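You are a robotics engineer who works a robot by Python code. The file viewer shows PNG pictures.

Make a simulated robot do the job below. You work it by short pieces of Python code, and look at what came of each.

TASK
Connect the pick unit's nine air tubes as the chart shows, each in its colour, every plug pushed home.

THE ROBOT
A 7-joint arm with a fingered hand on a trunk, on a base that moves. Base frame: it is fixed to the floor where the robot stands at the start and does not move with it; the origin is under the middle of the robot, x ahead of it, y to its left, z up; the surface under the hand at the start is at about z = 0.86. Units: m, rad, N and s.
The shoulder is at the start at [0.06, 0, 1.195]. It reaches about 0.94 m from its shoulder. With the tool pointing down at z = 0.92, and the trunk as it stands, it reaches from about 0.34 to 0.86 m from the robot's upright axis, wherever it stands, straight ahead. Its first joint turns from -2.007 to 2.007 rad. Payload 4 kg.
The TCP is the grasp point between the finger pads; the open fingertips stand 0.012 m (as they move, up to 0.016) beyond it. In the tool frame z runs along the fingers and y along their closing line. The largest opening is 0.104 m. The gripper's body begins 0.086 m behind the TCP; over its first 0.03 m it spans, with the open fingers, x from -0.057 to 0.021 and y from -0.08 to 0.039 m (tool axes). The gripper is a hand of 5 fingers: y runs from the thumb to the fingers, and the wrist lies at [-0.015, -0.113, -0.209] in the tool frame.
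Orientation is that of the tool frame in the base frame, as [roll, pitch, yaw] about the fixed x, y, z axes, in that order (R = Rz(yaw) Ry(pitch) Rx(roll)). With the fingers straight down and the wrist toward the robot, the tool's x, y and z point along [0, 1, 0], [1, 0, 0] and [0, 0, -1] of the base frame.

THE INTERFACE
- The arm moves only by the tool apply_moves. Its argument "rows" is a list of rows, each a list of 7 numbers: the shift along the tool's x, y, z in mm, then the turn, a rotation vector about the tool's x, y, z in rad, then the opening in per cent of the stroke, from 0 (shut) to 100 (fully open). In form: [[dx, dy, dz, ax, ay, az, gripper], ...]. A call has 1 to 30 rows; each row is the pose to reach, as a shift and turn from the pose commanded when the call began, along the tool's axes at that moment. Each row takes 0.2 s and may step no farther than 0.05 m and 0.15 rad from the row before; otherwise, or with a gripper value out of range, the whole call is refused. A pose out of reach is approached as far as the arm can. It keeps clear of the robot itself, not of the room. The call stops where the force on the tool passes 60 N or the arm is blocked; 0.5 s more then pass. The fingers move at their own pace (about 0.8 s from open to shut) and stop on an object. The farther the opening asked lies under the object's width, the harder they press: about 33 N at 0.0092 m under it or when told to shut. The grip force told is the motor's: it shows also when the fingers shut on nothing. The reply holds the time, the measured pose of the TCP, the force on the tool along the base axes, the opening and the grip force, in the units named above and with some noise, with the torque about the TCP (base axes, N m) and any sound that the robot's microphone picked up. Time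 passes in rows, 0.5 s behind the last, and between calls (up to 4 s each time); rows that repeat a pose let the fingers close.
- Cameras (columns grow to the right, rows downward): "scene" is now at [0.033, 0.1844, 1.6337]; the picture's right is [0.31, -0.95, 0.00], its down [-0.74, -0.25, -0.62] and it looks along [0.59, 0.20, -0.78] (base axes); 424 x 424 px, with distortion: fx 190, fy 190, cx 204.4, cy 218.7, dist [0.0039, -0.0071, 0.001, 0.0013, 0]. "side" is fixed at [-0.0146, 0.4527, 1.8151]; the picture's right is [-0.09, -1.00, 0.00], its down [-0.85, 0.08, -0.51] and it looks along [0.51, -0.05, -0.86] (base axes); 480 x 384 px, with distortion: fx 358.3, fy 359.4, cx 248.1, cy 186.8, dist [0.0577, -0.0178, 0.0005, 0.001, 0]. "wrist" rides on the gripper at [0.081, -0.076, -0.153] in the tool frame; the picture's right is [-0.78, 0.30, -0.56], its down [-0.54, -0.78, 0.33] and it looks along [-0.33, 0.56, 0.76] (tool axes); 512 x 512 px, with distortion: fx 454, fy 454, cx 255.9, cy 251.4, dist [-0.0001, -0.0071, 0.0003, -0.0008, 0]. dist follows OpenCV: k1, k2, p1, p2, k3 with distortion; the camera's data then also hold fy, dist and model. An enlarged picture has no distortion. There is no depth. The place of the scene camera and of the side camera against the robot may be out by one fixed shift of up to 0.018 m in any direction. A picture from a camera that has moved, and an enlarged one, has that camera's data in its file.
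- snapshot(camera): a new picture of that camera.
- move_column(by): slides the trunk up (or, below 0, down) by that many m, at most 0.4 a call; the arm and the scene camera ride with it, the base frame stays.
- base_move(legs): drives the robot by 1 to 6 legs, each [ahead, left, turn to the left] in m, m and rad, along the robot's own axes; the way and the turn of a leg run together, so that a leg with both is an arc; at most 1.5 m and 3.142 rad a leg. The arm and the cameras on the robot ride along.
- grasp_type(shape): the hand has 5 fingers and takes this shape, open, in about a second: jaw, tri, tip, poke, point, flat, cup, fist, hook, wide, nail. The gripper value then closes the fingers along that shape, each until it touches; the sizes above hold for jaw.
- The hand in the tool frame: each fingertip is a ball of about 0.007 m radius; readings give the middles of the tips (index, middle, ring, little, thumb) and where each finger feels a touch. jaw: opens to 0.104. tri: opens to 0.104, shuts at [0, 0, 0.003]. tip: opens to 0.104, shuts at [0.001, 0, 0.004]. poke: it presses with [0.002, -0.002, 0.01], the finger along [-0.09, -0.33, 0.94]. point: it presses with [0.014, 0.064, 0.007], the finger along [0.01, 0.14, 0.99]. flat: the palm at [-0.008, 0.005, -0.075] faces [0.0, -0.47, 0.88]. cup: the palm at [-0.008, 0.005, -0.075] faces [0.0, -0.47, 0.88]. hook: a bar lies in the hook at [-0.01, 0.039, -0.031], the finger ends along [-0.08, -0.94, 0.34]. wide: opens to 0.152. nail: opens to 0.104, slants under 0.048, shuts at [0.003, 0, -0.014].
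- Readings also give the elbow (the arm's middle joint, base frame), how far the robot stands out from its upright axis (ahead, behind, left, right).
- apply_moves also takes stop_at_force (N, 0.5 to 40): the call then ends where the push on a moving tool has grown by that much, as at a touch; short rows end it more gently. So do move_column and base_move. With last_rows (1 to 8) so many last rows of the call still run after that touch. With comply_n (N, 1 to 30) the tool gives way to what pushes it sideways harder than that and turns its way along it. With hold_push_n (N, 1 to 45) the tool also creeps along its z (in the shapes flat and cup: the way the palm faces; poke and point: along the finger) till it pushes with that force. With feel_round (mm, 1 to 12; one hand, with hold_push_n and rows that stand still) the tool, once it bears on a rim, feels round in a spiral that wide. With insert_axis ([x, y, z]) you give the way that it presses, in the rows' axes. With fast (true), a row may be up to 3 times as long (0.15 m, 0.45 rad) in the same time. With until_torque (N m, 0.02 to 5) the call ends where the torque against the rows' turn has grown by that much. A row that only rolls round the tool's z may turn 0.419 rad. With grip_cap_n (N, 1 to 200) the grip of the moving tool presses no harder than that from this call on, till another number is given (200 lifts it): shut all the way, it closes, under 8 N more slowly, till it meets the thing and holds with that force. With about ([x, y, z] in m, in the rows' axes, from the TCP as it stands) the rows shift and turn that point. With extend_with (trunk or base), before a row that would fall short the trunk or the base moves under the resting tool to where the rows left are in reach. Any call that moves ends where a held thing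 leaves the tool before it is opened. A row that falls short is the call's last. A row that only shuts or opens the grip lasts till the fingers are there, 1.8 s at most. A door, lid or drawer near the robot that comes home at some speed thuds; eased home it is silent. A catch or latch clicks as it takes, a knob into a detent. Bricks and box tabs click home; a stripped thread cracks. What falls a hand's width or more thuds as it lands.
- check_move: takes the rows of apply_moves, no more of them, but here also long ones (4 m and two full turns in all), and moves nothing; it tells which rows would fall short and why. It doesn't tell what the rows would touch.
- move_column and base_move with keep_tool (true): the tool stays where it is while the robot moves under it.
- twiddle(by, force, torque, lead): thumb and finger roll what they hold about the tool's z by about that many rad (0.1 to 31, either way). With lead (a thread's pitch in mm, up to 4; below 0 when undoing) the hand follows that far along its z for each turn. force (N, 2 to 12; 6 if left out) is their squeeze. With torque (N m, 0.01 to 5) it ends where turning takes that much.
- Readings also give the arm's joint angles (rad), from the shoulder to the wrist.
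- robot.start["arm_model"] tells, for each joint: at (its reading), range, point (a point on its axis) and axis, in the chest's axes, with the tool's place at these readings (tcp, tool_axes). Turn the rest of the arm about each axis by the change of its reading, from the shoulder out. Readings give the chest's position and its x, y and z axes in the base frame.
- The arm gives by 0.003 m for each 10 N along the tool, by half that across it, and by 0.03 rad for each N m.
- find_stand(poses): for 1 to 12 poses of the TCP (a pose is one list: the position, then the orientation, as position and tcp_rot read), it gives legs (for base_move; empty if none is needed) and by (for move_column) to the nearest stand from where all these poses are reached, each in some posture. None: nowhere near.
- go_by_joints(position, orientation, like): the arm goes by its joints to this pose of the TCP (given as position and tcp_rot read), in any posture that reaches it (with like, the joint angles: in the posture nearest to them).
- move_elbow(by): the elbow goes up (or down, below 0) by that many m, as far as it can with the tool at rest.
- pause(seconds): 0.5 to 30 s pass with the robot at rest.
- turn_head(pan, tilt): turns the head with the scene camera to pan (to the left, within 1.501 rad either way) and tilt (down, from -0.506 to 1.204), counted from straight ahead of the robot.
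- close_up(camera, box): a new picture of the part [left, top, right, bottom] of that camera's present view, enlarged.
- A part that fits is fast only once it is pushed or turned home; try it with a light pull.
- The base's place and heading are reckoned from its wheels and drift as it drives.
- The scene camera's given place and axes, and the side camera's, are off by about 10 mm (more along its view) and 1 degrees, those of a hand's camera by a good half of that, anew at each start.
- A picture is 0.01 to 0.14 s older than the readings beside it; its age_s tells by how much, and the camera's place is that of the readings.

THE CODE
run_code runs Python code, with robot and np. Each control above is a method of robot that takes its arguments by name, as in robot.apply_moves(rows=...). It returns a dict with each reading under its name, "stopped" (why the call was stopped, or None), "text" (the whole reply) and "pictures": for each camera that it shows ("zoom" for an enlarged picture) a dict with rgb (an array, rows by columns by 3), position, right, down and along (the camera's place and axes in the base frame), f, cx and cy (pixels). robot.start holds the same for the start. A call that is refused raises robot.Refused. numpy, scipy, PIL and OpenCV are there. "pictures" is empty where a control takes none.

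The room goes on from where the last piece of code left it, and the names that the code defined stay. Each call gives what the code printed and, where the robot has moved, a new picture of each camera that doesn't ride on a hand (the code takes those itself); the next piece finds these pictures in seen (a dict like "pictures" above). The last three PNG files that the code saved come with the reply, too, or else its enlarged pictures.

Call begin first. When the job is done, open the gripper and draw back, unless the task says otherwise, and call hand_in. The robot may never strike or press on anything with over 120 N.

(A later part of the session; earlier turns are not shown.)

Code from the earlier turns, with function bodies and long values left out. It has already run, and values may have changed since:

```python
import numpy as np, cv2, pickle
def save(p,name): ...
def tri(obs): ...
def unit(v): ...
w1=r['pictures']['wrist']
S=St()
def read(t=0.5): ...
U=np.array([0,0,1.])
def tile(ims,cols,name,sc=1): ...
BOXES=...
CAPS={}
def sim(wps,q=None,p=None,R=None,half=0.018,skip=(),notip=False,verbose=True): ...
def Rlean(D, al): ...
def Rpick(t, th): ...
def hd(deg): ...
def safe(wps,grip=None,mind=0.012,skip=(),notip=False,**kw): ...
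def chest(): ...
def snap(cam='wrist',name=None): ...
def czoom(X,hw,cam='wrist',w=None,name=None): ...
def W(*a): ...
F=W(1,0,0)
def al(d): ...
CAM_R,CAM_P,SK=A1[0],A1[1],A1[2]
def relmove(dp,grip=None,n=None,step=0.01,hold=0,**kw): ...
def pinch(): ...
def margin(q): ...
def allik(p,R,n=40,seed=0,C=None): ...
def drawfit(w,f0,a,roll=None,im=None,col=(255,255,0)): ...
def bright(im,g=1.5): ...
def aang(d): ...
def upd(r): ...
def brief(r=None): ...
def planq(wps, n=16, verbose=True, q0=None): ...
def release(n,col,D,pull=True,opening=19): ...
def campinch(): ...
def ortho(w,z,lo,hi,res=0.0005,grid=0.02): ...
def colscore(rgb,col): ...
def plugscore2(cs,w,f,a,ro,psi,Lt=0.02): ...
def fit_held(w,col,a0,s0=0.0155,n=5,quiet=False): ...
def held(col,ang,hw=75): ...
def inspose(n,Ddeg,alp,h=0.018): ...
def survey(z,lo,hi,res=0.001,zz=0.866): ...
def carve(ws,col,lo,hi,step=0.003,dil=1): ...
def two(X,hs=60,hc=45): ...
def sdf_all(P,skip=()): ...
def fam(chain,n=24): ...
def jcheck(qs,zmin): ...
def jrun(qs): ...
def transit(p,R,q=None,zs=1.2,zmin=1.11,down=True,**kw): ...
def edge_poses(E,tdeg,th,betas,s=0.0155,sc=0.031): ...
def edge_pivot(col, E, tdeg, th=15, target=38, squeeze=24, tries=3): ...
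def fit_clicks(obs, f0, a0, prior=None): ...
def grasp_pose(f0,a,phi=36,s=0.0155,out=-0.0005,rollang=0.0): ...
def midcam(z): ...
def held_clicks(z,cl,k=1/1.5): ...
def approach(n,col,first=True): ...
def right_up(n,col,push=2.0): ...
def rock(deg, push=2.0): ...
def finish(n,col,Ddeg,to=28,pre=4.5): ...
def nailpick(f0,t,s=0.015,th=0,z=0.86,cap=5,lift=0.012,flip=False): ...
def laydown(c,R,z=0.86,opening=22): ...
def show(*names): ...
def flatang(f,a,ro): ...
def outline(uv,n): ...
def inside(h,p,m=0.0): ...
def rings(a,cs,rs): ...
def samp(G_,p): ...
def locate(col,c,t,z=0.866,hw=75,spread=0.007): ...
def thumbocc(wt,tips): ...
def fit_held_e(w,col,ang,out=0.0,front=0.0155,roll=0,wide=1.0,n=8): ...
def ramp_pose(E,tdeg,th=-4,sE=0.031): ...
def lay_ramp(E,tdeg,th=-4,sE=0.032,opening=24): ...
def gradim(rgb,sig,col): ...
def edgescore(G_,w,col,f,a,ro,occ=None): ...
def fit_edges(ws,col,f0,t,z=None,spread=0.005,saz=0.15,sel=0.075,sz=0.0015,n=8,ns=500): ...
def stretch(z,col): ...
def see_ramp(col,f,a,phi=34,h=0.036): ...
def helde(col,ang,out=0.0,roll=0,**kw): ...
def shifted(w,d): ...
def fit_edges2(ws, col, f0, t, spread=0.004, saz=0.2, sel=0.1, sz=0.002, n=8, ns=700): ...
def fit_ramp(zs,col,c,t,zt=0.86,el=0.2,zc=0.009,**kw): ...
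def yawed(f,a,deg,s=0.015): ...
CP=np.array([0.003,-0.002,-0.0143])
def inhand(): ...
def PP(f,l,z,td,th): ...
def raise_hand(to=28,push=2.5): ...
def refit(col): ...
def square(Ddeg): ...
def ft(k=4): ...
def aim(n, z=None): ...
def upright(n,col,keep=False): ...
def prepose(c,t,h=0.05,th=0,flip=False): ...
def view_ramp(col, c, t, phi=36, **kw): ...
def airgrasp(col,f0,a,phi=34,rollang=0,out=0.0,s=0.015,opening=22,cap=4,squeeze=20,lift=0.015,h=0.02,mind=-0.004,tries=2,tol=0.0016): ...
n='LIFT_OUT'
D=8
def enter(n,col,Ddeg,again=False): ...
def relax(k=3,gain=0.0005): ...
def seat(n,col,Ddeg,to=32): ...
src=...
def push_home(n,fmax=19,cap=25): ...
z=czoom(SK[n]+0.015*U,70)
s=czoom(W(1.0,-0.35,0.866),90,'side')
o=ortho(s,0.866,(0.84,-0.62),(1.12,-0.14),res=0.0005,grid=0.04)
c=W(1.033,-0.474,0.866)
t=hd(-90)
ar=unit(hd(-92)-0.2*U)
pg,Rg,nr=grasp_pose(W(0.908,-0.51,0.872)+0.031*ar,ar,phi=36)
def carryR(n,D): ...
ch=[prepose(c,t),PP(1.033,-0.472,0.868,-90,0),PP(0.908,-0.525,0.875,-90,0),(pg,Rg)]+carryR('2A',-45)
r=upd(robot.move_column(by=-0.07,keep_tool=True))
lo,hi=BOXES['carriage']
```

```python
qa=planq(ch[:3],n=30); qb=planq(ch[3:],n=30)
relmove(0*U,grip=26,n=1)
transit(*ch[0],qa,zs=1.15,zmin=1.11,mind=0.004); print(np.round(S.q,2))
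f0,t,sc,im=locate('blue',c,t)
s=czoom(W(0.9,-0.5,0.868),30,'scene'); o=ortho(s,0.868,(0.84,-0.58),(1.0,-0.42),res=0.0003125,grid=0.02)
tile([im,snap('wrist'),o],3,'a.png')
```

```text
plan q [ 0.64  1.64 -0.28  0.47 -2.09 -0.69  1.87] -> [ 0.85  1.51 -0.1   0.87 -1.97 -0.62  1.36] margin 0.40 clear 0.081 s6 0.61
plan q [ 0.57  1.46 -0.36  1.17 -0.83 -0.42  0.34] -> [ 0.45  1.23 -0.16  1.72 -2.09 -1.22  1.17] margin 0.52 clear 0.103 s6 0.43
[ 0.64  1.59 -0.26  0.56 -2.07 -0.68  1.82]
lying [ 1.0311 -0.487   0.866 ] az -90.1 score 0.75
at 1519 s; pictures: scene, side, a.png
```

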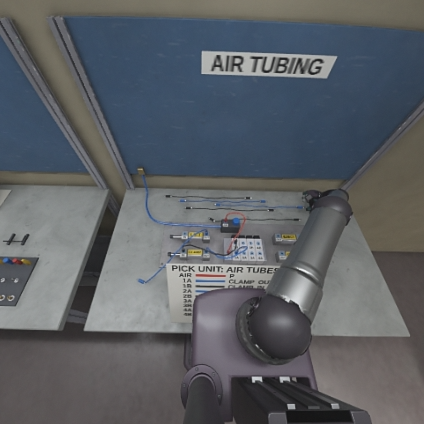

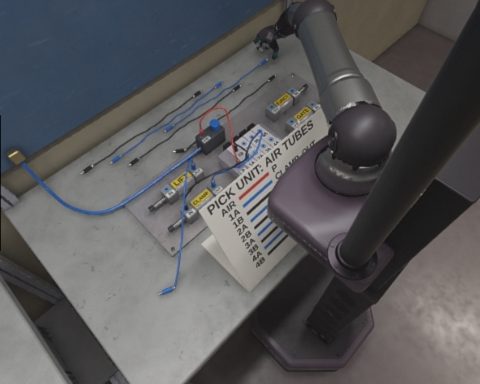

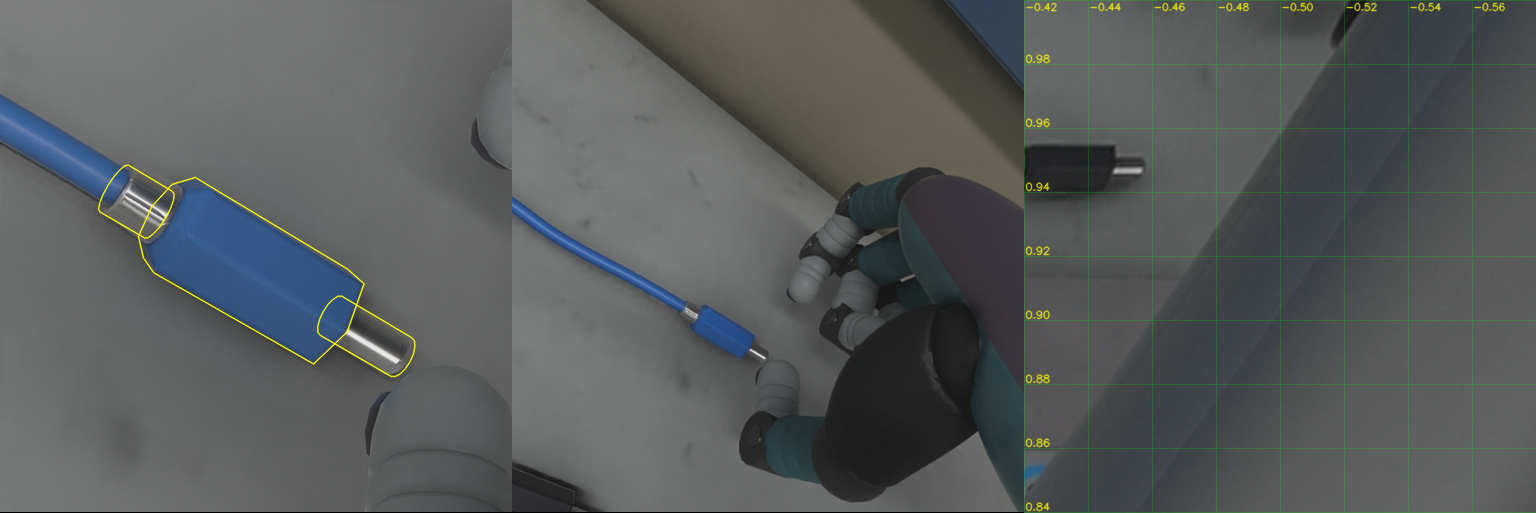

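```python
nailpick(f0,t,s=0.0145,cap=6)
safe([PP(1.0,-0.50,0.93,-90,0),PP(0.905,-0.545,0.915,-90,0)],mind=0.003,ds=0.02,stop_at_force=3); brief()
i0=helde('blue',0,out=0.005,roll=30,wide=1.4)
w=snap('wrist'); o=ortho(w,0.868,(0.85,-0.55),(0.96,-0.44),res=0.000215,grid=0.01)
tile([i0,w,o],3,'a.png')
```

```text
STOPPED stopped in row 10: touch
t 1528.7 p [ 1.0329 -0.4747  0.8525] F [-0.4 -0.3  2.7] w 0.0091 gf 6.6 tips [3.0, 10.4, -13.8, 3.4, -13.6, -15.1] i[5, 7, -12] t[3, -8, -13]
t 1529.6 p [ 1.0329 -0.4768  0.8642] F [ 0.2  0.8 -0.3] w 0.0074 gf 5.4 tips [3.9, 8.9, -14.1, 2.7, -12.4, -14.8] i[2, 4, -10] t[2, -8, -10]
t 1537.0 p [ 0.9056 -0.5486  0.9016] F [ 0.2  0.5 -0.4] w 0.0069 gf 6.1 tips [3.9, 8.9, -14.1, 3.4, -14.0, -15.3] i[1, 4, -9] t[2, -8, -11]
held: angle -7.0 yaw -2.2 out 6.6 y 0.3 front 14.8 roll 29 score 0.70 tip [-24.4  -2.7 -11. ]
at 1537 s; pictures: scene, side, a.png
```

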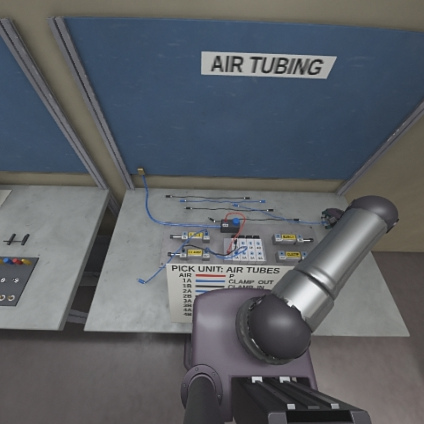

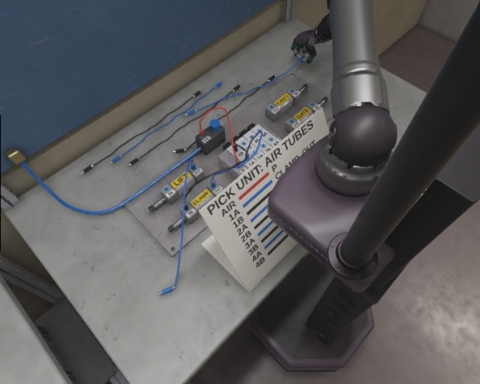

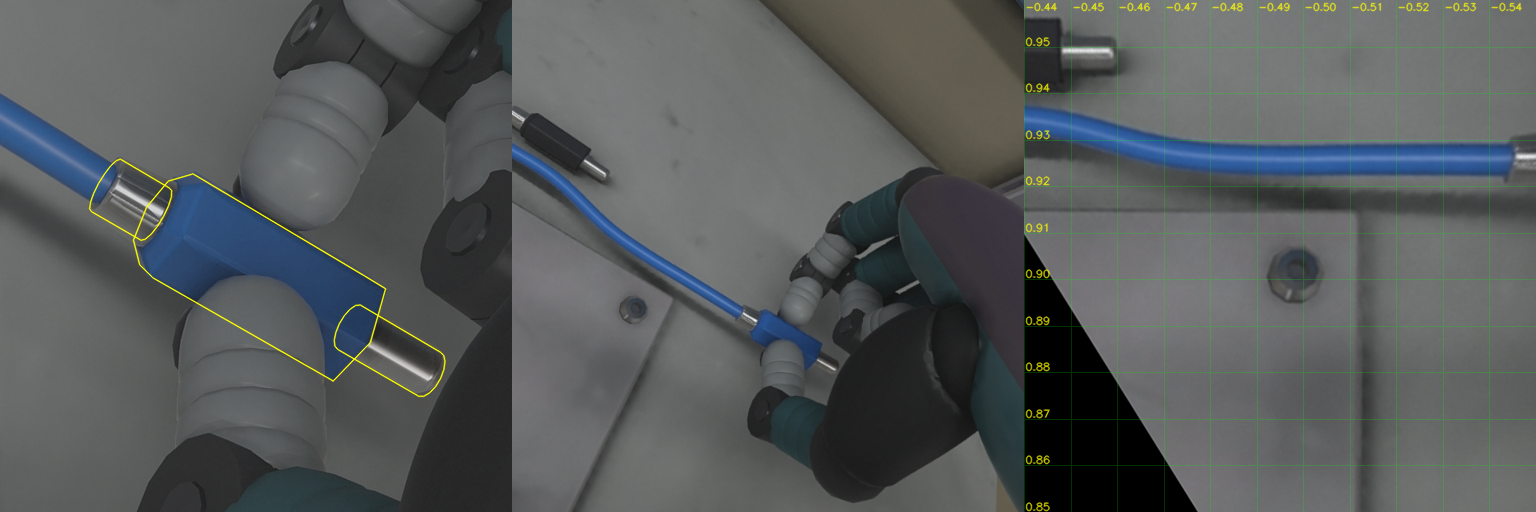

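```python
f,a=lay_ramp(W(0.899,-0.5118,0.872),-92,th=-11,sE=0.033)
f1,a1,fl,ims=see_ramp('blue',f,a,phi=36)
tile(ims+[snap('wrist')],3,'a.png'); print(np.round(S.q,2))
```

```text
STOPPED stopped in row 12: touch
t 1545.5 p [ 0.8987 -0.5297  0.8586] F [-0.6 -0.   0.6] w 0.0066 gf 6.0 tips [3.9, 8.9, -14.1, 2.2, -12.7, -15.9] i[3, 5, -10] t[2, -7, -11]
ferrule at [ 0.8985 -0.5109  0.8678]
ramp f [ 0.8912 -0.5435  0.8662] az -99.8 el -11.1 mid z 0.8691 flat 6 score 0.75 shift [0.2 0.2]
[ 0.76  1.33 -0.09  1.24 -0.82 -0.28  0.06]
at 1551 s; pictures: scene, side, a.png
```

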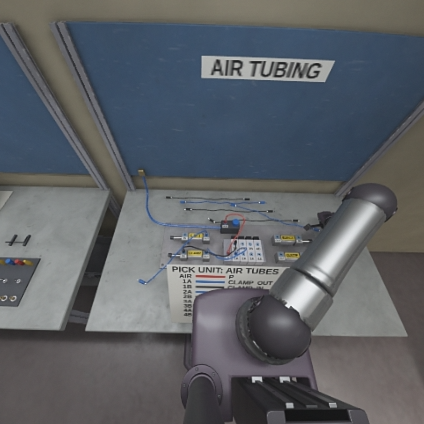

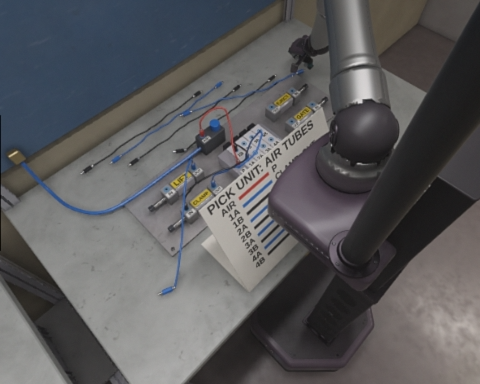

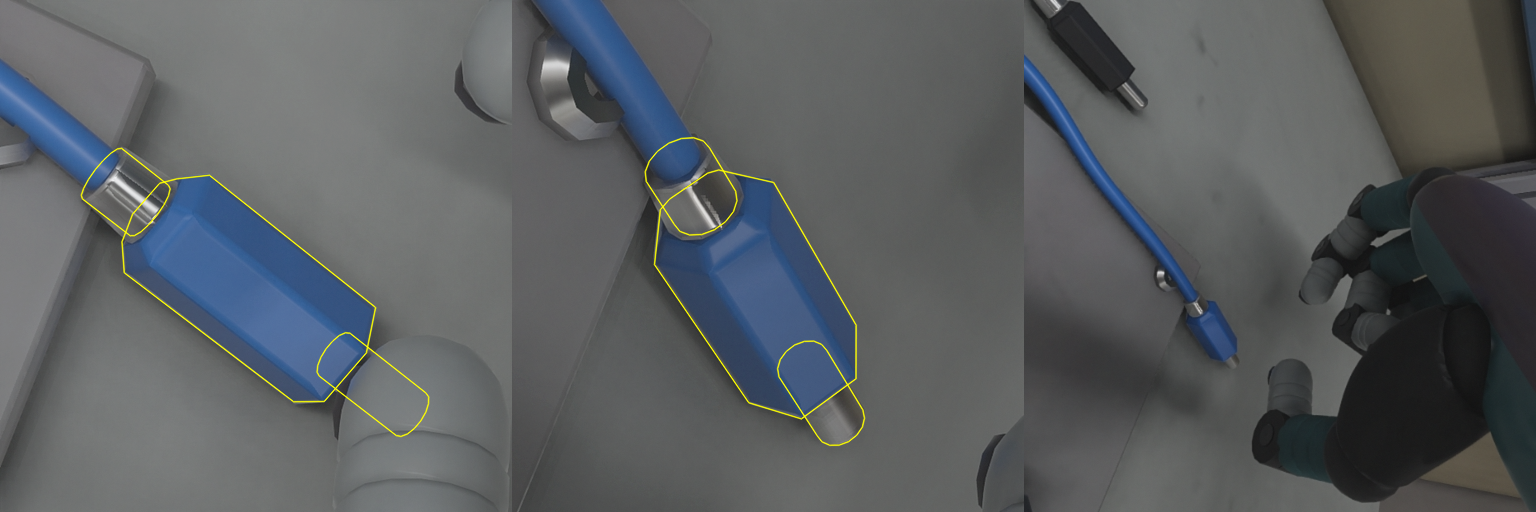

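```python
fy,ay=yawed(f1,a1,3)
ok,ims=airgrasp('blue',fy,ay,phi=37,rollang=2,out=0.0); print(ok,np.round(S.q,2))
n='2A'; D=-45
if ok:
    S.hf0,S.ha0=S.hf.copy(),S.ha.copy(); C=carryR(n,D); sim(C,half=0.011)
    r=safe(C[:3],mind=0.0,ds=0.025,stop_at_force=2.5,skip=('black1','blue1','red')); brief()
    ims=[ims[-1],refit('blue'),snap('wrist')]+two(W(0.85,-0.15,0.95),90,55)
tile(ims,3,'a.png')
```

```text
left over -1.4 mm
t 1559.1 p [ 0.8953 -0.5395  0.8561] F [-0.  0.  2.] w 0.0088 gf 3.6 tips [4.4, 9.7, -14.2, 2.3, -14.3, -14.7] i[4, 4, -10] t[2, -8, -15]
held: angle 35.6 yaw -1.1 out -0.4 y 0.8 front 14.8 roll -5 score 0.55 tip [-19.   -1.7   1. ]
t 1562.5 p [ 0.896  -0.5395  0.8714] F [ 0.   0.3 -0.3] w 0.0062 gf 9.0 tips [4.5, 8.7, -13.6, 2.0, -13.7, -15.3] i[3, 3, -13] t[2, -8, -15]
held: angle 31.6 yaw 1.0 out -0.5 y 0.7 front 14.0 roll -3 score 0.53 tip [-19.4  -0.8  -1.1]
True [ 0.64  1.39 -0.23  1.26 -0.54 -0.37 -0.01]
sim err 0.0001 margin 0.44 q [ 0.65  1.22  0.08  1.72 -2.31 -1.06  1.29] [(0.0119, 'plug1A', 'idx'), (0.012, 'plug1B', 'idx'), (0.0123, 'blue1', 'tip'), (0.0174, 'black1', 'idx')]
t 1583.2 p [ 0.7314 -0.1787  1.0753] F [-0.5 -0.7  0.2] w 0.0061 gf 9.0 tips [4.5, 8.7, -13.6, 2.0, -13.7, -15.3] i[3, 5, -14] t[2, -9, -14]
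held: angle 29.2 yaw 0.1 out -0.3 y 1.1 front 14.4 roll -3 score 0.54 tip [-20.2  -0.9  -1.6]
at 1583 s; pictures: scene, side, a.png
```

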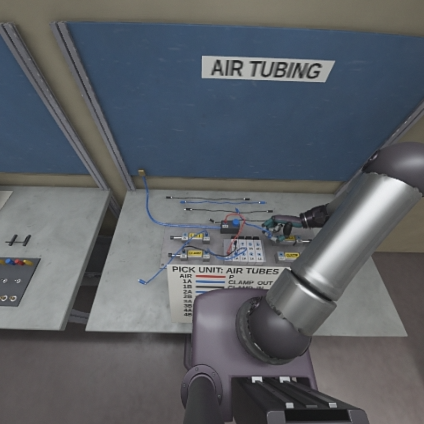

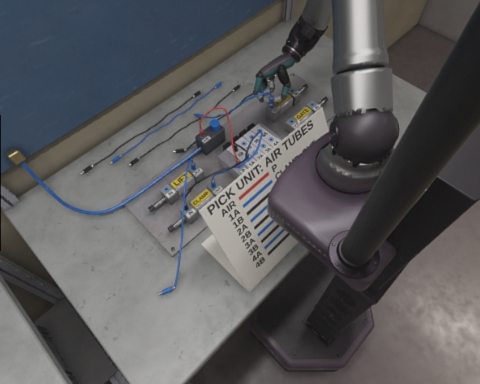

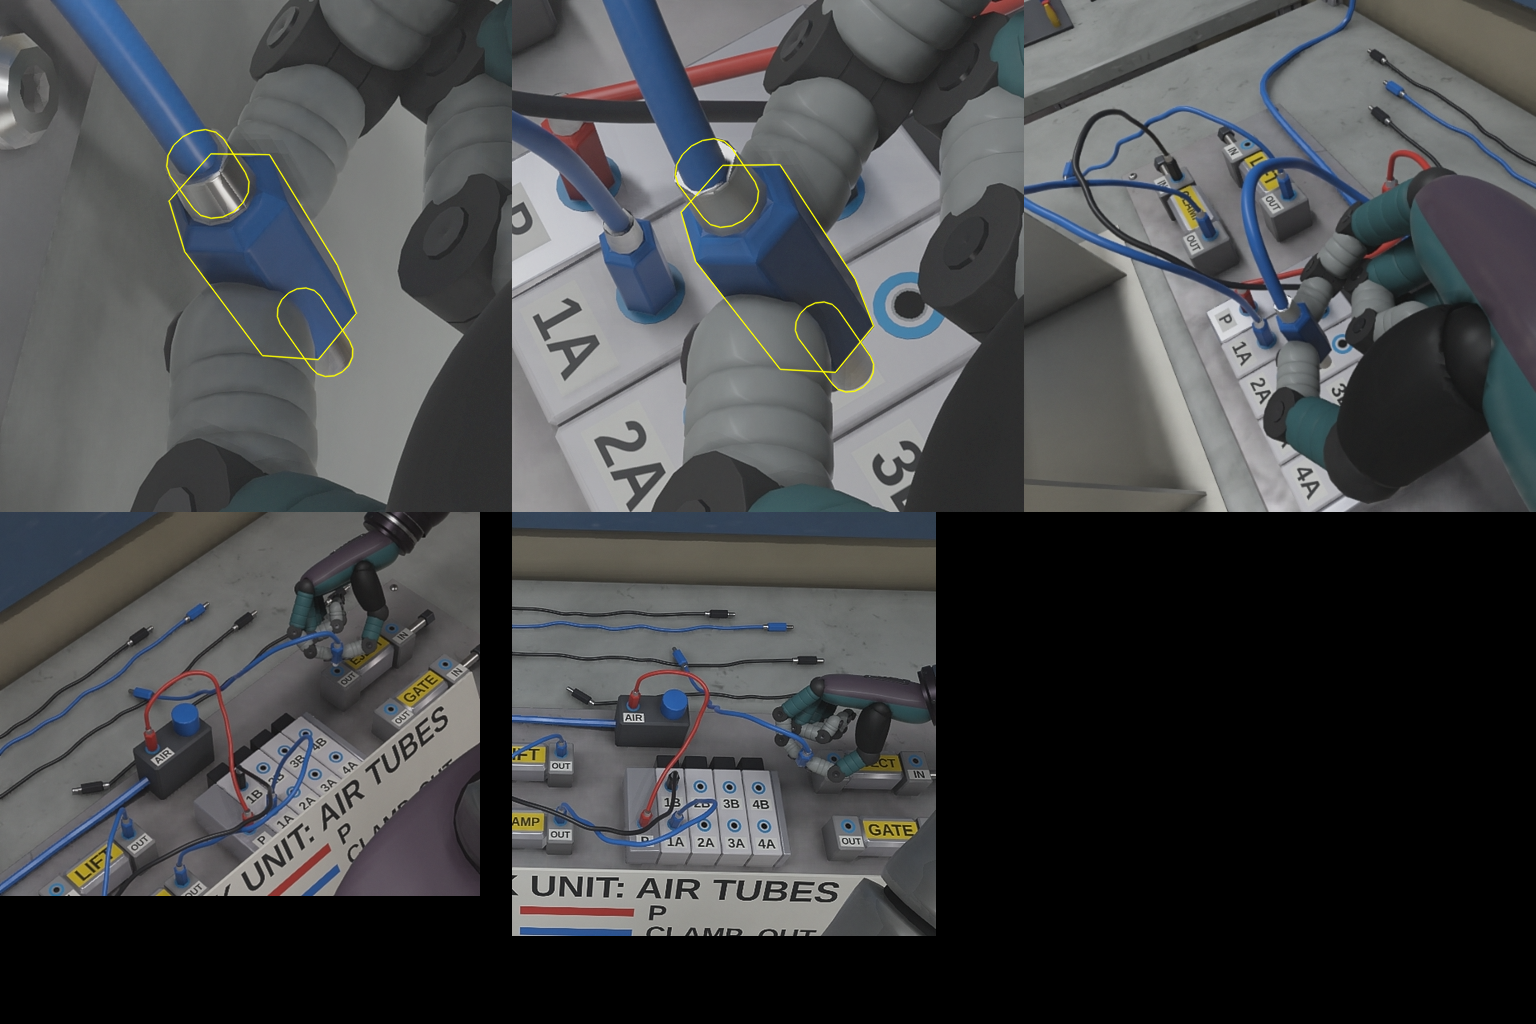

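```python
p1,R1=inspose(n,D,46,0.016); wps=[(p1+0.03*hd(-80)+0.012*U,R1),(p1,R1)]
safe(wps,mind=-0.002,skip=('red','blue1','black1'),ds=0.012,stop_at_force=2.5); brief()
ok,ims=enter(n,'blue',D)
if ok:
    ok,im2=upright(n,'blue'); ims+=im2
print(ok); tile(ims,3,'a.png')
```

```text
t 1590.1 p [ 0.7191 -0.108   0.9467] F [ 0.6  0.2 -0.6] w 0.006 gf 9.1 tips [4.5, 8.7, -13.6, 2.9, -13.2, -15.5] i[4, 4, -13] t[2, -8, -15]
held: angle 29.7 yaw -0.2 out 0.2 y 0.8 front 13.8 roll -1 score 0.53 tip [-19.4  -1.3  -1.4]
  hole off [0.4 0.6] score 0.78 tip->hole [  2.1   0.2 -20.7] tilt [ 10.3 -10.4]
  hole off [-0.6  0.1] score 0.68 tip->hole [ 0.5 -1.1 -6. ] tilt [ 10.2 -10.4]
  hole off [-0.6  0.4] score 0.59 tip->hole [ 0.3  1.1 -4. ] tilt [ 10.2 -10.4]
STOPPED stopped in row 8: touch
t 1595.0 p [ 0.7239 -0.1069  0.9258] F [-0.4  0.8 -0.4] w 0.006 gf 10.8 tips [4.5, 8.7, -13.6, 2.6, -13.9, -15.2] i[4, 4, -13] t[2, -8, -15]
  hole off [-0.4 -0.1] score 0.55 tip->hole [-0.4 -1.   2.7] tilt [ 10.3 -10.4]
STOPPED stopped in row 3: touch
  hole off [0.8 0.1] score 0.52 tip->hole [-0.8  0.1  3.4] tilt [ 10.2 -10.5]
entered
False
at 1602 s; pictures: scene, side, a.png
```

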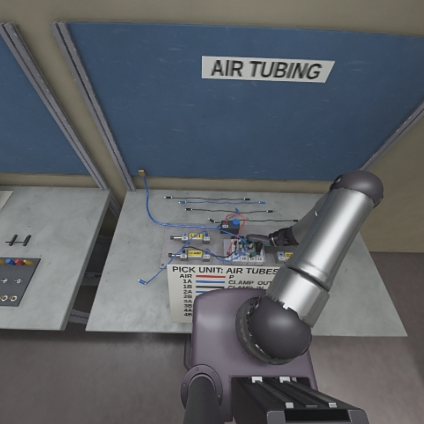

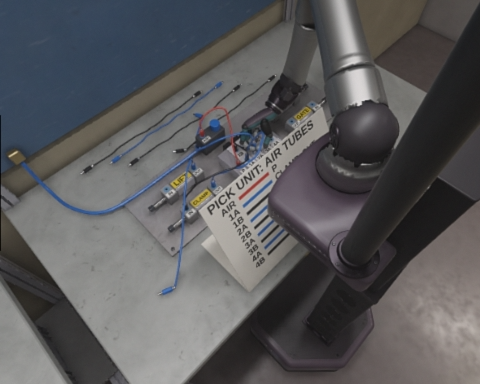

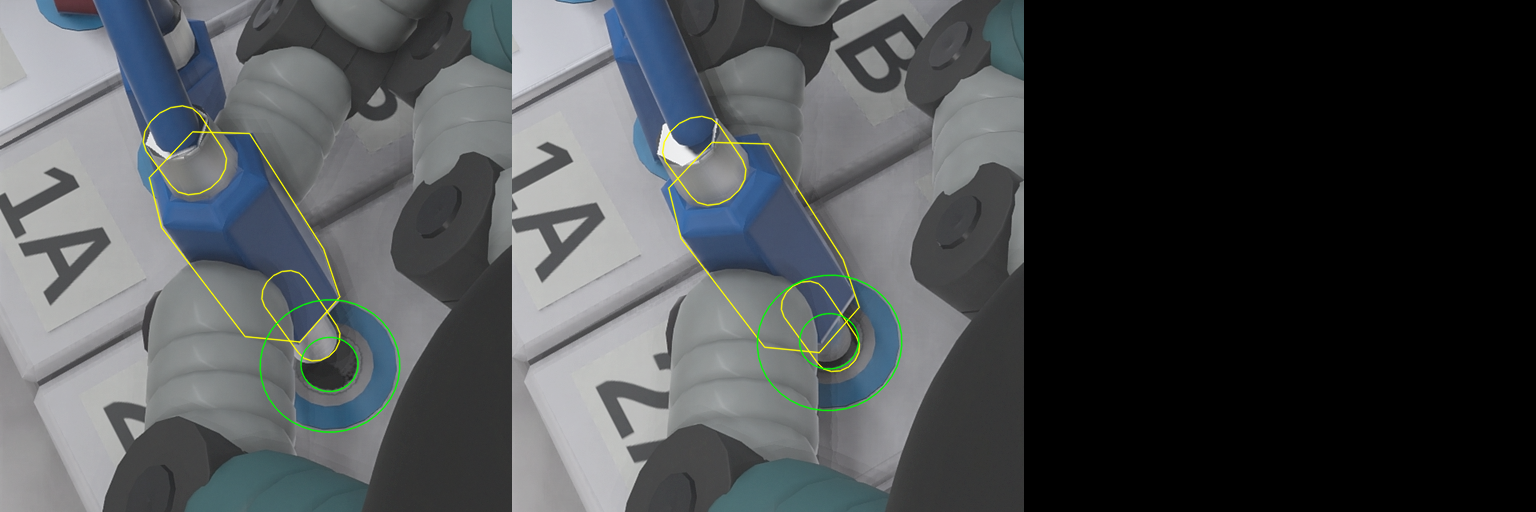

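```python
read(); brief(); print(np.round(S.tips*1000,1), S.tq)
z=czoom(SK[n]+0.02*U,80); tile([bright(z,1.3),snap('wrist'),czoom(SK[n]+0.03*U,35,'side'),czoom(SK[n]+0.03*U,24,'scene')],2,'a.png')
```

```text
t 1602.6 p [ 0.7255 -0.1127  0.9244] F [-0.9  1.4  1.3] w 0.0003 gf 5.6 tips [4.0, 4.9, -15.3, 2.0, -10.3, -15.7] i[3, 3, -15] m[-3, 4, -34] t[0, -4, -16]
[[  4.    4.9 -15.3]
 [ -9.1  -1.4 -57.6]
 [-24.9  -4.1 -65.3]
 [-36.9  -6.3 -70.3]
 [  2.  -10.3 -15.7]] [ 0.0018 -0.0282  0.02  ]
at 1603 s; pictures: scene, side, a.png
```

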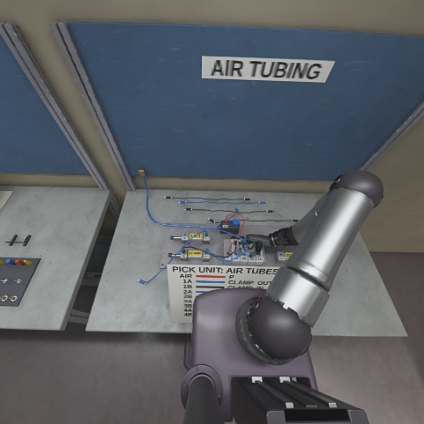

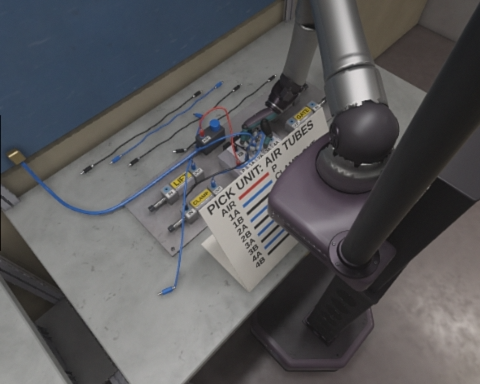

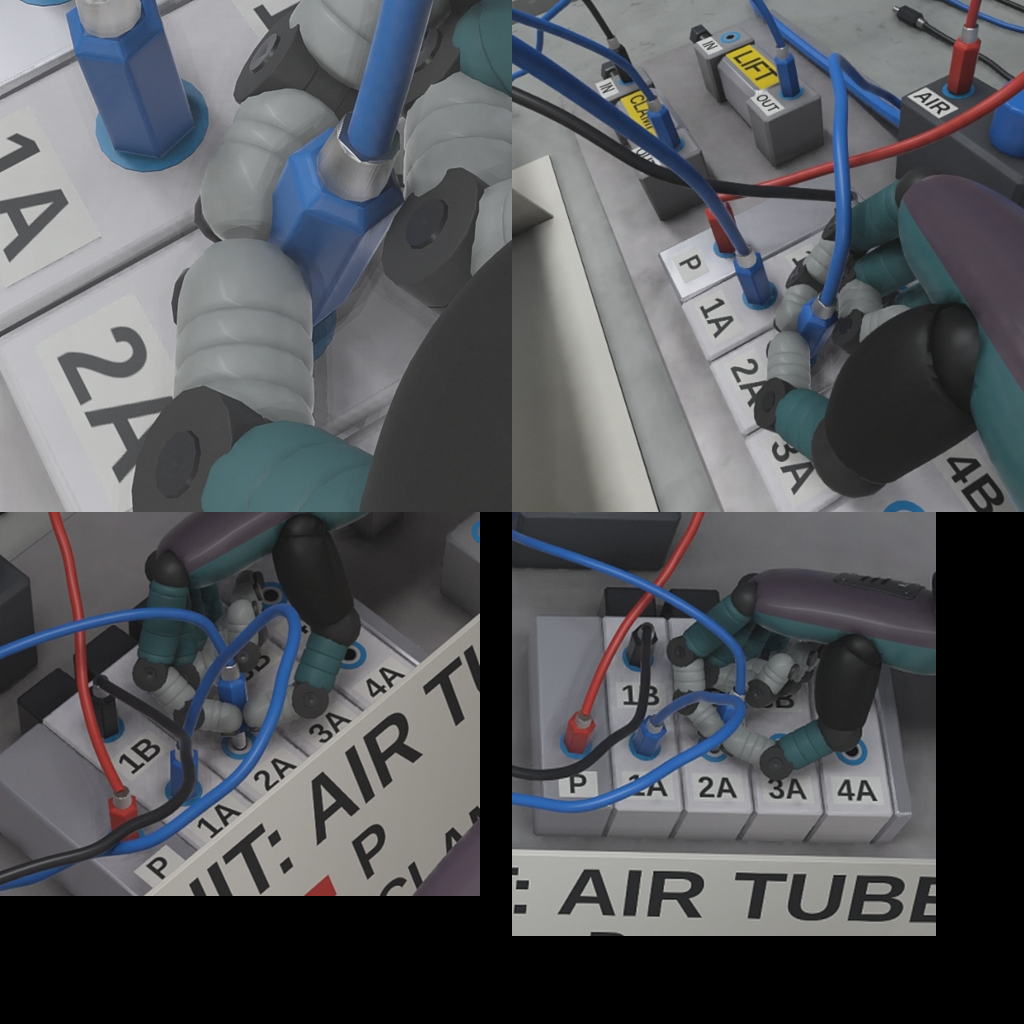

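```python
zs=czoom(SK[n]+0.02*U,18,'side'); zc=czoom(SK[n]+0.02*U,14,'scene'); z=czoom(SK[n]+0.02*U,80)
P_,err=tri([(z,(366,140)),(czoom(SK[n]+0.03*U,35,'side'),(232,667-512)),(czoom(SK[n]+0.03*U,24,'scene'),(738-512,692-512))]); v=P_-SK[n]; print(v*1000,err,np.linalg.norm(v), 'lean D %.1f side %.1f'%(np.degrees(np.arctan2(v@hd(D),v[2])),np.degrees(np.arctan2(v@hd(D+90),v[2]))))
a=-unit(v); f=P_+0.0335*a
tile([drawfit(w_,f,a,None,bright(w_,1.3)) for w_ in (z,zs,zc)],3,'a.png'); print((pinch()-SK[n])*1000)
```

```text
[12.32   -6.0489 41.4203] [np.float64(13.699656501184844), np.float64(3.3642068772702056), np.float64(0.27453347875098916)] 0.04363503582465502 lean D 17.4 side 6.1
[-2.0167 -1.5345 23.3914]
at 1603 s; pictures: a.png
```

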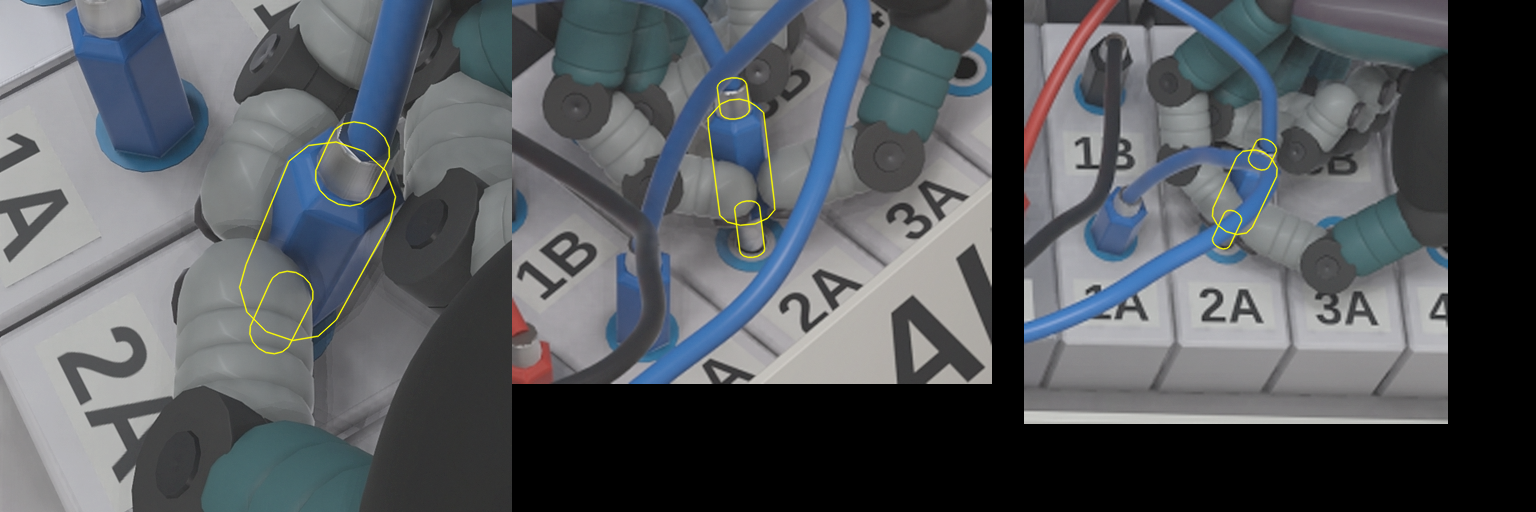

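```python
def plugpose(n,hw=18):
    zs=czoom(SK[n]+0.02*U,hw,'side'); z=czoom(SK[n]+0.02*U,80)
    return [drawfit(w_,SK[n]+0.006*U,-U,None,bright(w_,1.3)) for w_ in (z,zs)]
relmove(0*U,grip=15,n=1,hold=2); brief(); ims=plugpose(n)
relmove(-0.006*hd(D)-0.001*hd(D+90),step=0.001,stop_at_force=2); brief(); ims+=plugpose(n)
tile(ims,2,'a.png')
```

```text
t 1604.3 p [ 0.7258 -0.113   0.9242] F [0.  0.9 0.6] w 0.0166 gf 0.0 tips [3.2, 15.3, -14.4, 1.5, -15.3, -14.6] i[1, 9, -16]
t 1606.1 p [ 0.7216 -0.1091  0.925 ] F [ 0.5  0.3 -0.1] w 0.0155 gf 0.0 tips [3.2, 15.3, -14.4, 1.5, -15.3, -14.6] i[1, 9, -16]
at 1606 s; pictures: scene, side, a.png
```

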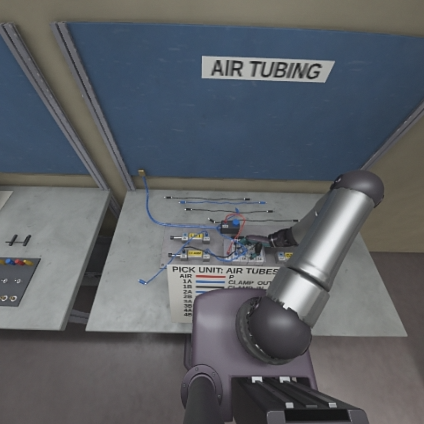

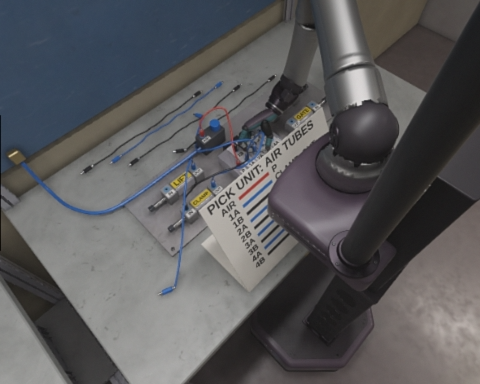

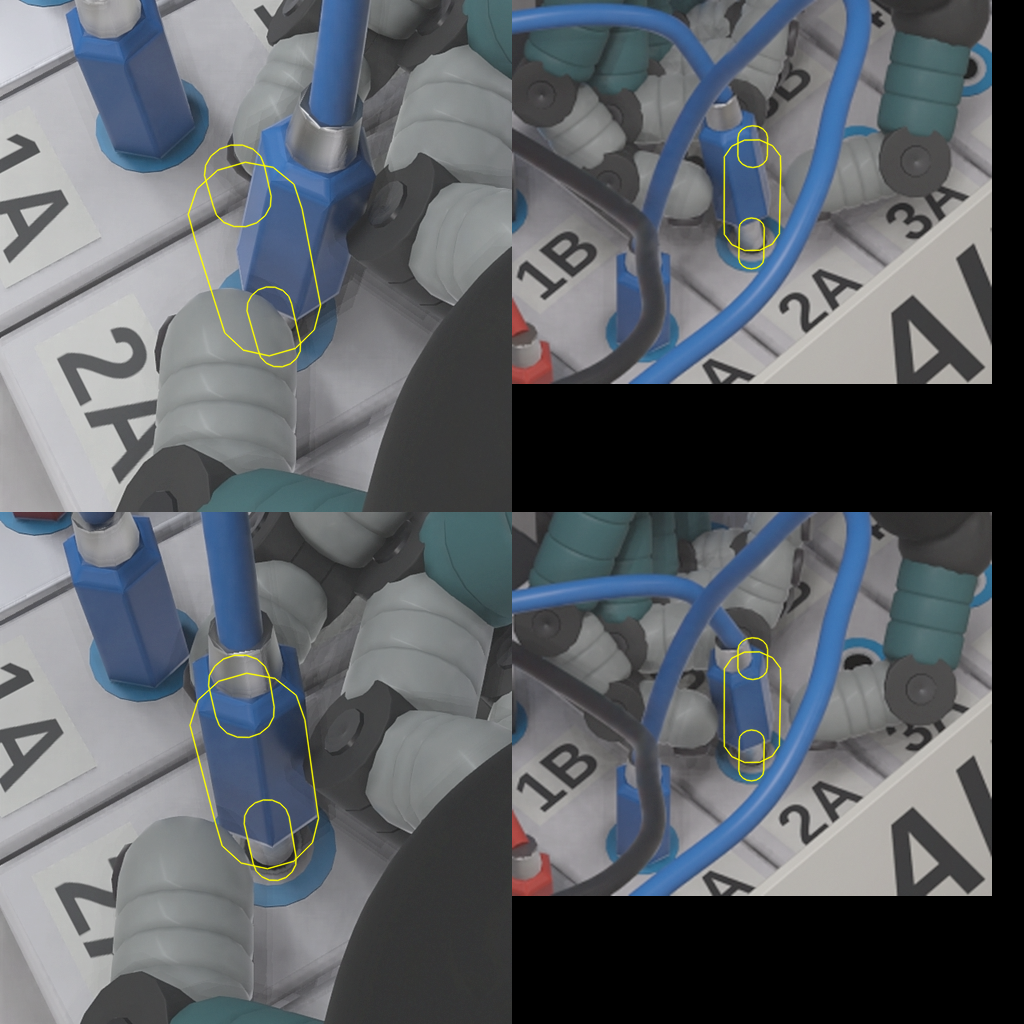

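```python
relmove(-0.0035*hd(D+90)-0.002*U,step=0.001,stop_at_force=2); brief(); ims=plugpose(n)
tile(ims,2,'a.png'); print((pinch()-SK[n])*1000)
```

```text
STOPPED stopped in row 4: touch
t 1607.4 p [ 0.7208 -0.1116  0.9239] F [0.8 0.3 0.6] w 0.0154 gf 0.1 tips [3.1, 14.7, -12.9, 1.5, -15.3, -14.6] i[1, 10, -16] l[-51, 16, -40]
[-5.6246  1.7956 21.1651]
at 1607 s; pictures: scene, side, a.png
```

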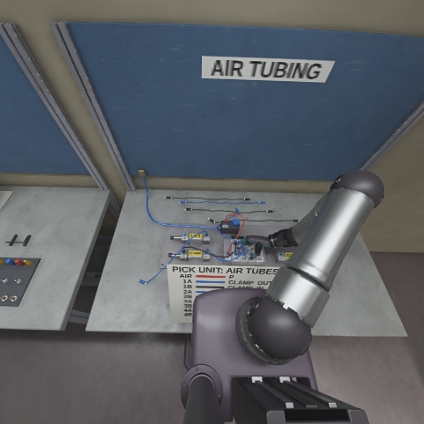

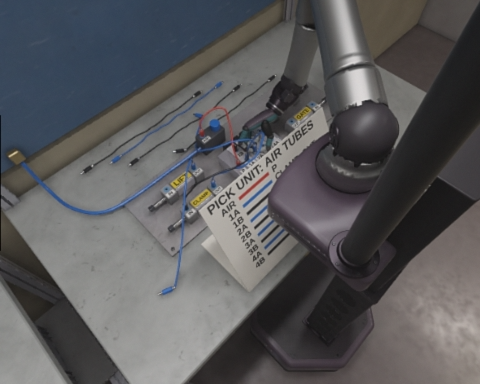

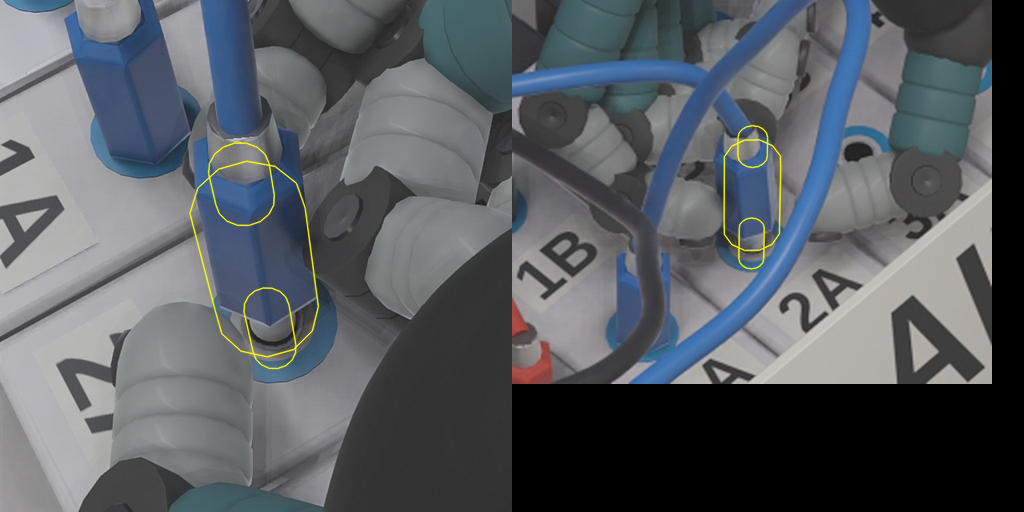

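```python
relmove(0.0035*U,step=0.001)
relmove(-0.002*hd(D)-0.001*hd(D+90),grip=0,n=2,hold=5,grip_cap_n=3); brief(); ims=plugpose(n); print((pinch()-SK[n])*1000)
tile(ims,2,'a.png')
```

```text
t 1610.9 p [ 0.7185 -0.1105  0.9272] F [ 0.   0.2 -0.2] w 0.0 gf 3.2 tips [4.7, -0.5, -14.8, 3.4, -11.7, -14.4] m[-6, 1, -31]
[-12.3789  -0.8288  26.2829]
at 1611 s; pictures: scene, side, a.png
```

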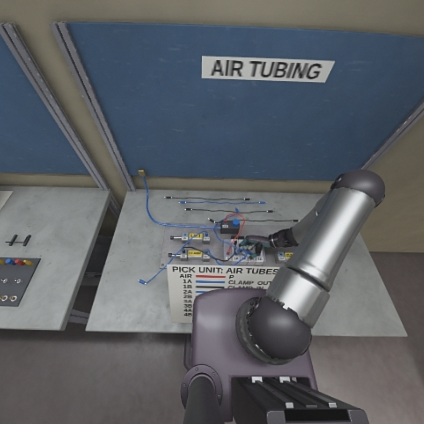

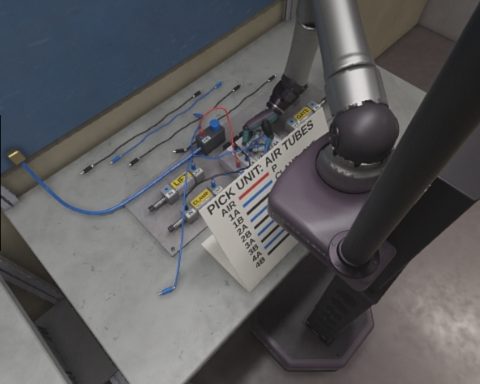

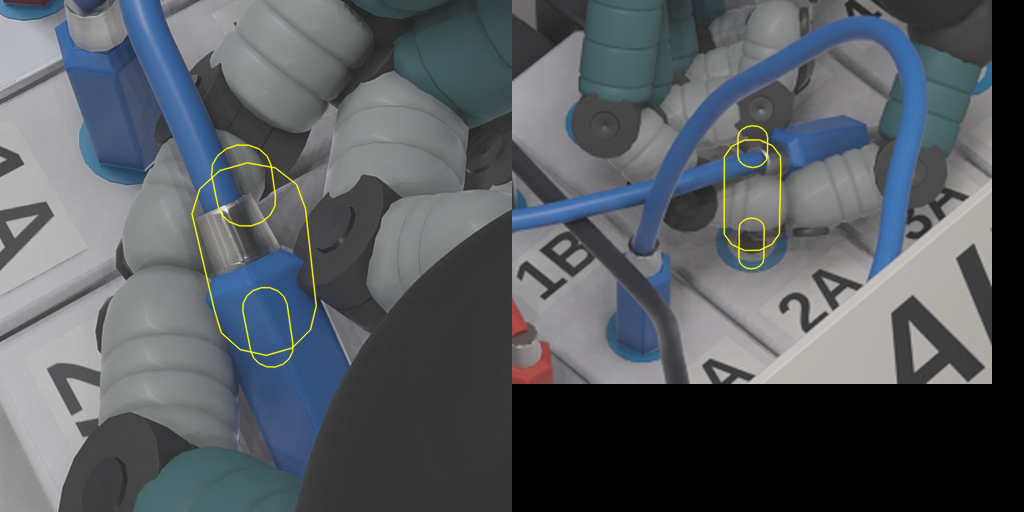

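```python
tile([snap('wrist')]+two(W(0.85,-0.06,0.95),55,38),3,'a.png')
```

```text
at 1611 s; pictures: a.png
```

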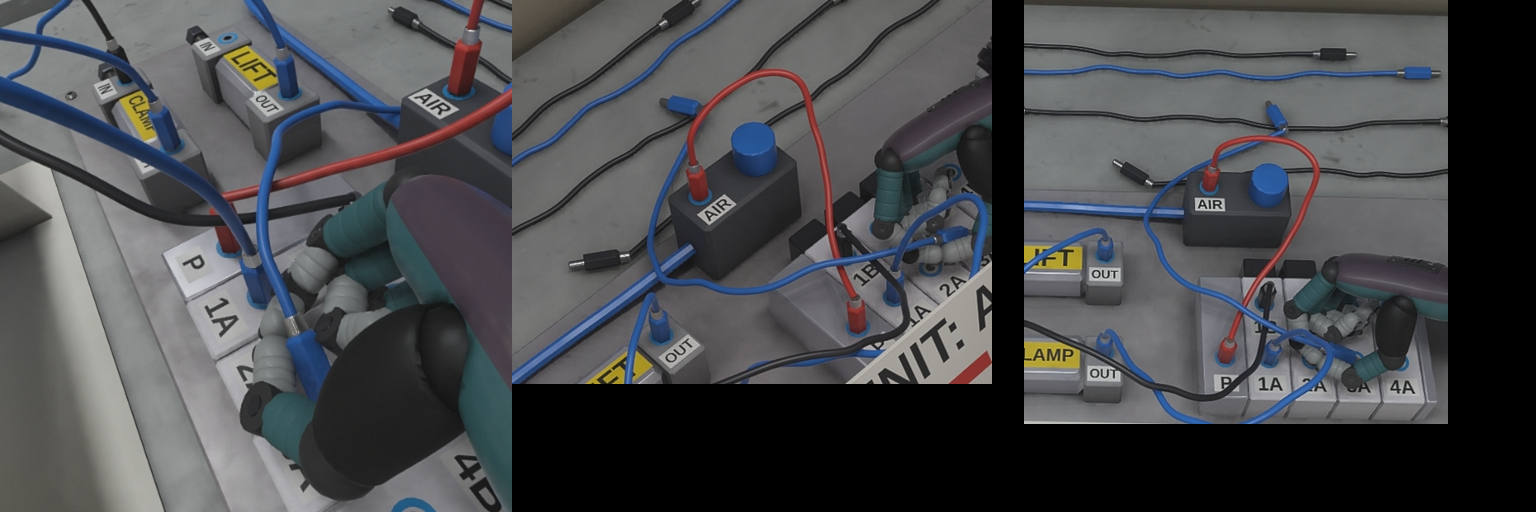

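```python
R0=S.R.copy()
wps=[(S.p+0.04*U+0.02*hd(-45),R0),(W(0.78,-0.12,1.07),R0),(W(0.86,-0.06,1.16),R0)]
sim(wps,half=0.011)
r=safe(wps,mind=-0.004,ds=0.01,stop_at_force=2.5,skip=('red','blue1','black1')); brief()
tile([snap('wrist')]+two(W(0.88,-0.06,1.0),80,50),3,'a.png')
```

```text
sim err 0.0000 margin 0.55 q [ 0.42  0.81  0.1   1.56 -2.26 -1.32  1.82] [(0.0141, 'plug1B', 'idx'), (0.0159, 'plug1A', 'tip'), (0.0181, 'manif', 'knuckle'), (0.0183, 'blue1', 'idx')]
t 1624.7 p [ 0.8589 -0.0588  1.1593] F [-0.2  0.1 -0.5] w 0.0 gf 2.7 tips [4.7, -0.5, -14.8, 2.8, -11.0, -14.6] m[-5, 0, -30]
at 1625 s; pictures: scene, side, a.png
```

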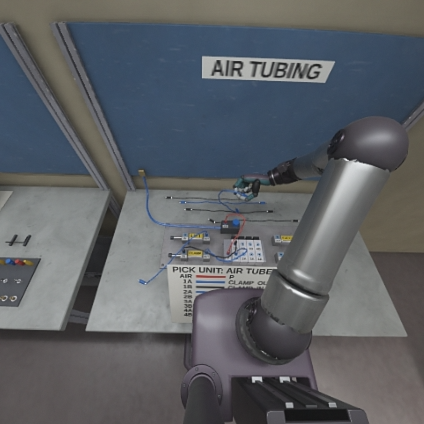

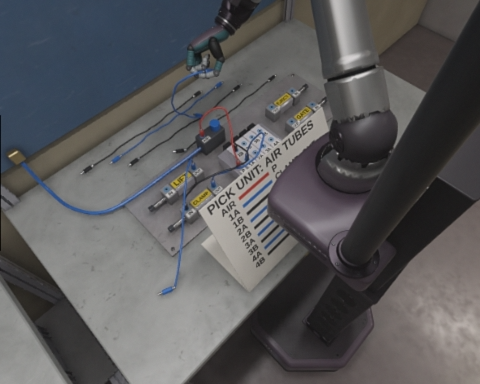

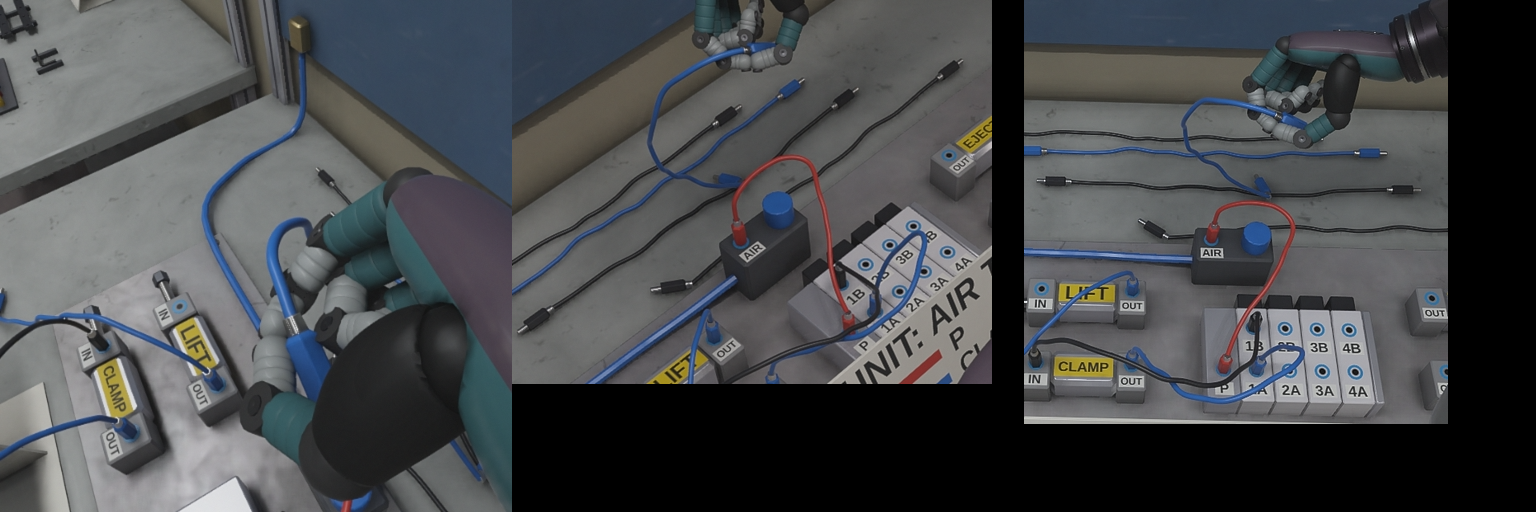

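```python
wps=[(W(0.92,-0.15,1.16),R0),(W(0.92,-0.36,1.06),Rlean(hd(-50),al(35))),PP(0.895,-0.545,0.92,-60,-20),PP(0.895,-0.55,0.885,-60,-15)]
sim(wps,half=0.011)
r=safe(wps,mind=0.0,ds=0.02,stop_at_force=2.5,skip=('red','blue1','black1')); brief()
w1=snap('wrist'); relmove(0*U,grip=45,n=1,hold=3); brief()
tile([w1,snap('wrist'),czoom(pinch(),40,'side')],3,'a.png')
```

```text
sim err 0.4459 margin 0.00 q [ 0.99  2.16 -0.09  0.03 -2.38 -1.78  1.91] [(-0.0719, 'carriage', 'upper'), (-0.0288, 'plate', 'forearm'), (-0.0256, 'rodG', 'forearm'), (-0.0208, 'table', 'forearm')]
Traceback (most recent call last):
  File "code214", line 3, in <module>
    r=safe(wps,mind=0.0,ds=0.02,stop_at_force=2.5,skip=('red','blue1','black1')); brief()
RuntimeError: unsafe: err 0.4459 [(-0.0719, 'carriage', 'upper'), (-0.0288, 'plate', 'forearm'), (-0.0256, 'rodG', 'forearm'), (-0.0208, 'table', 'forearm')] q [ 0.9902  2.1587 -0.0888  0.0349 -2.3798 -1.781   1.9057]
at 1625 s; pictures: none, as the robot has not moved
```

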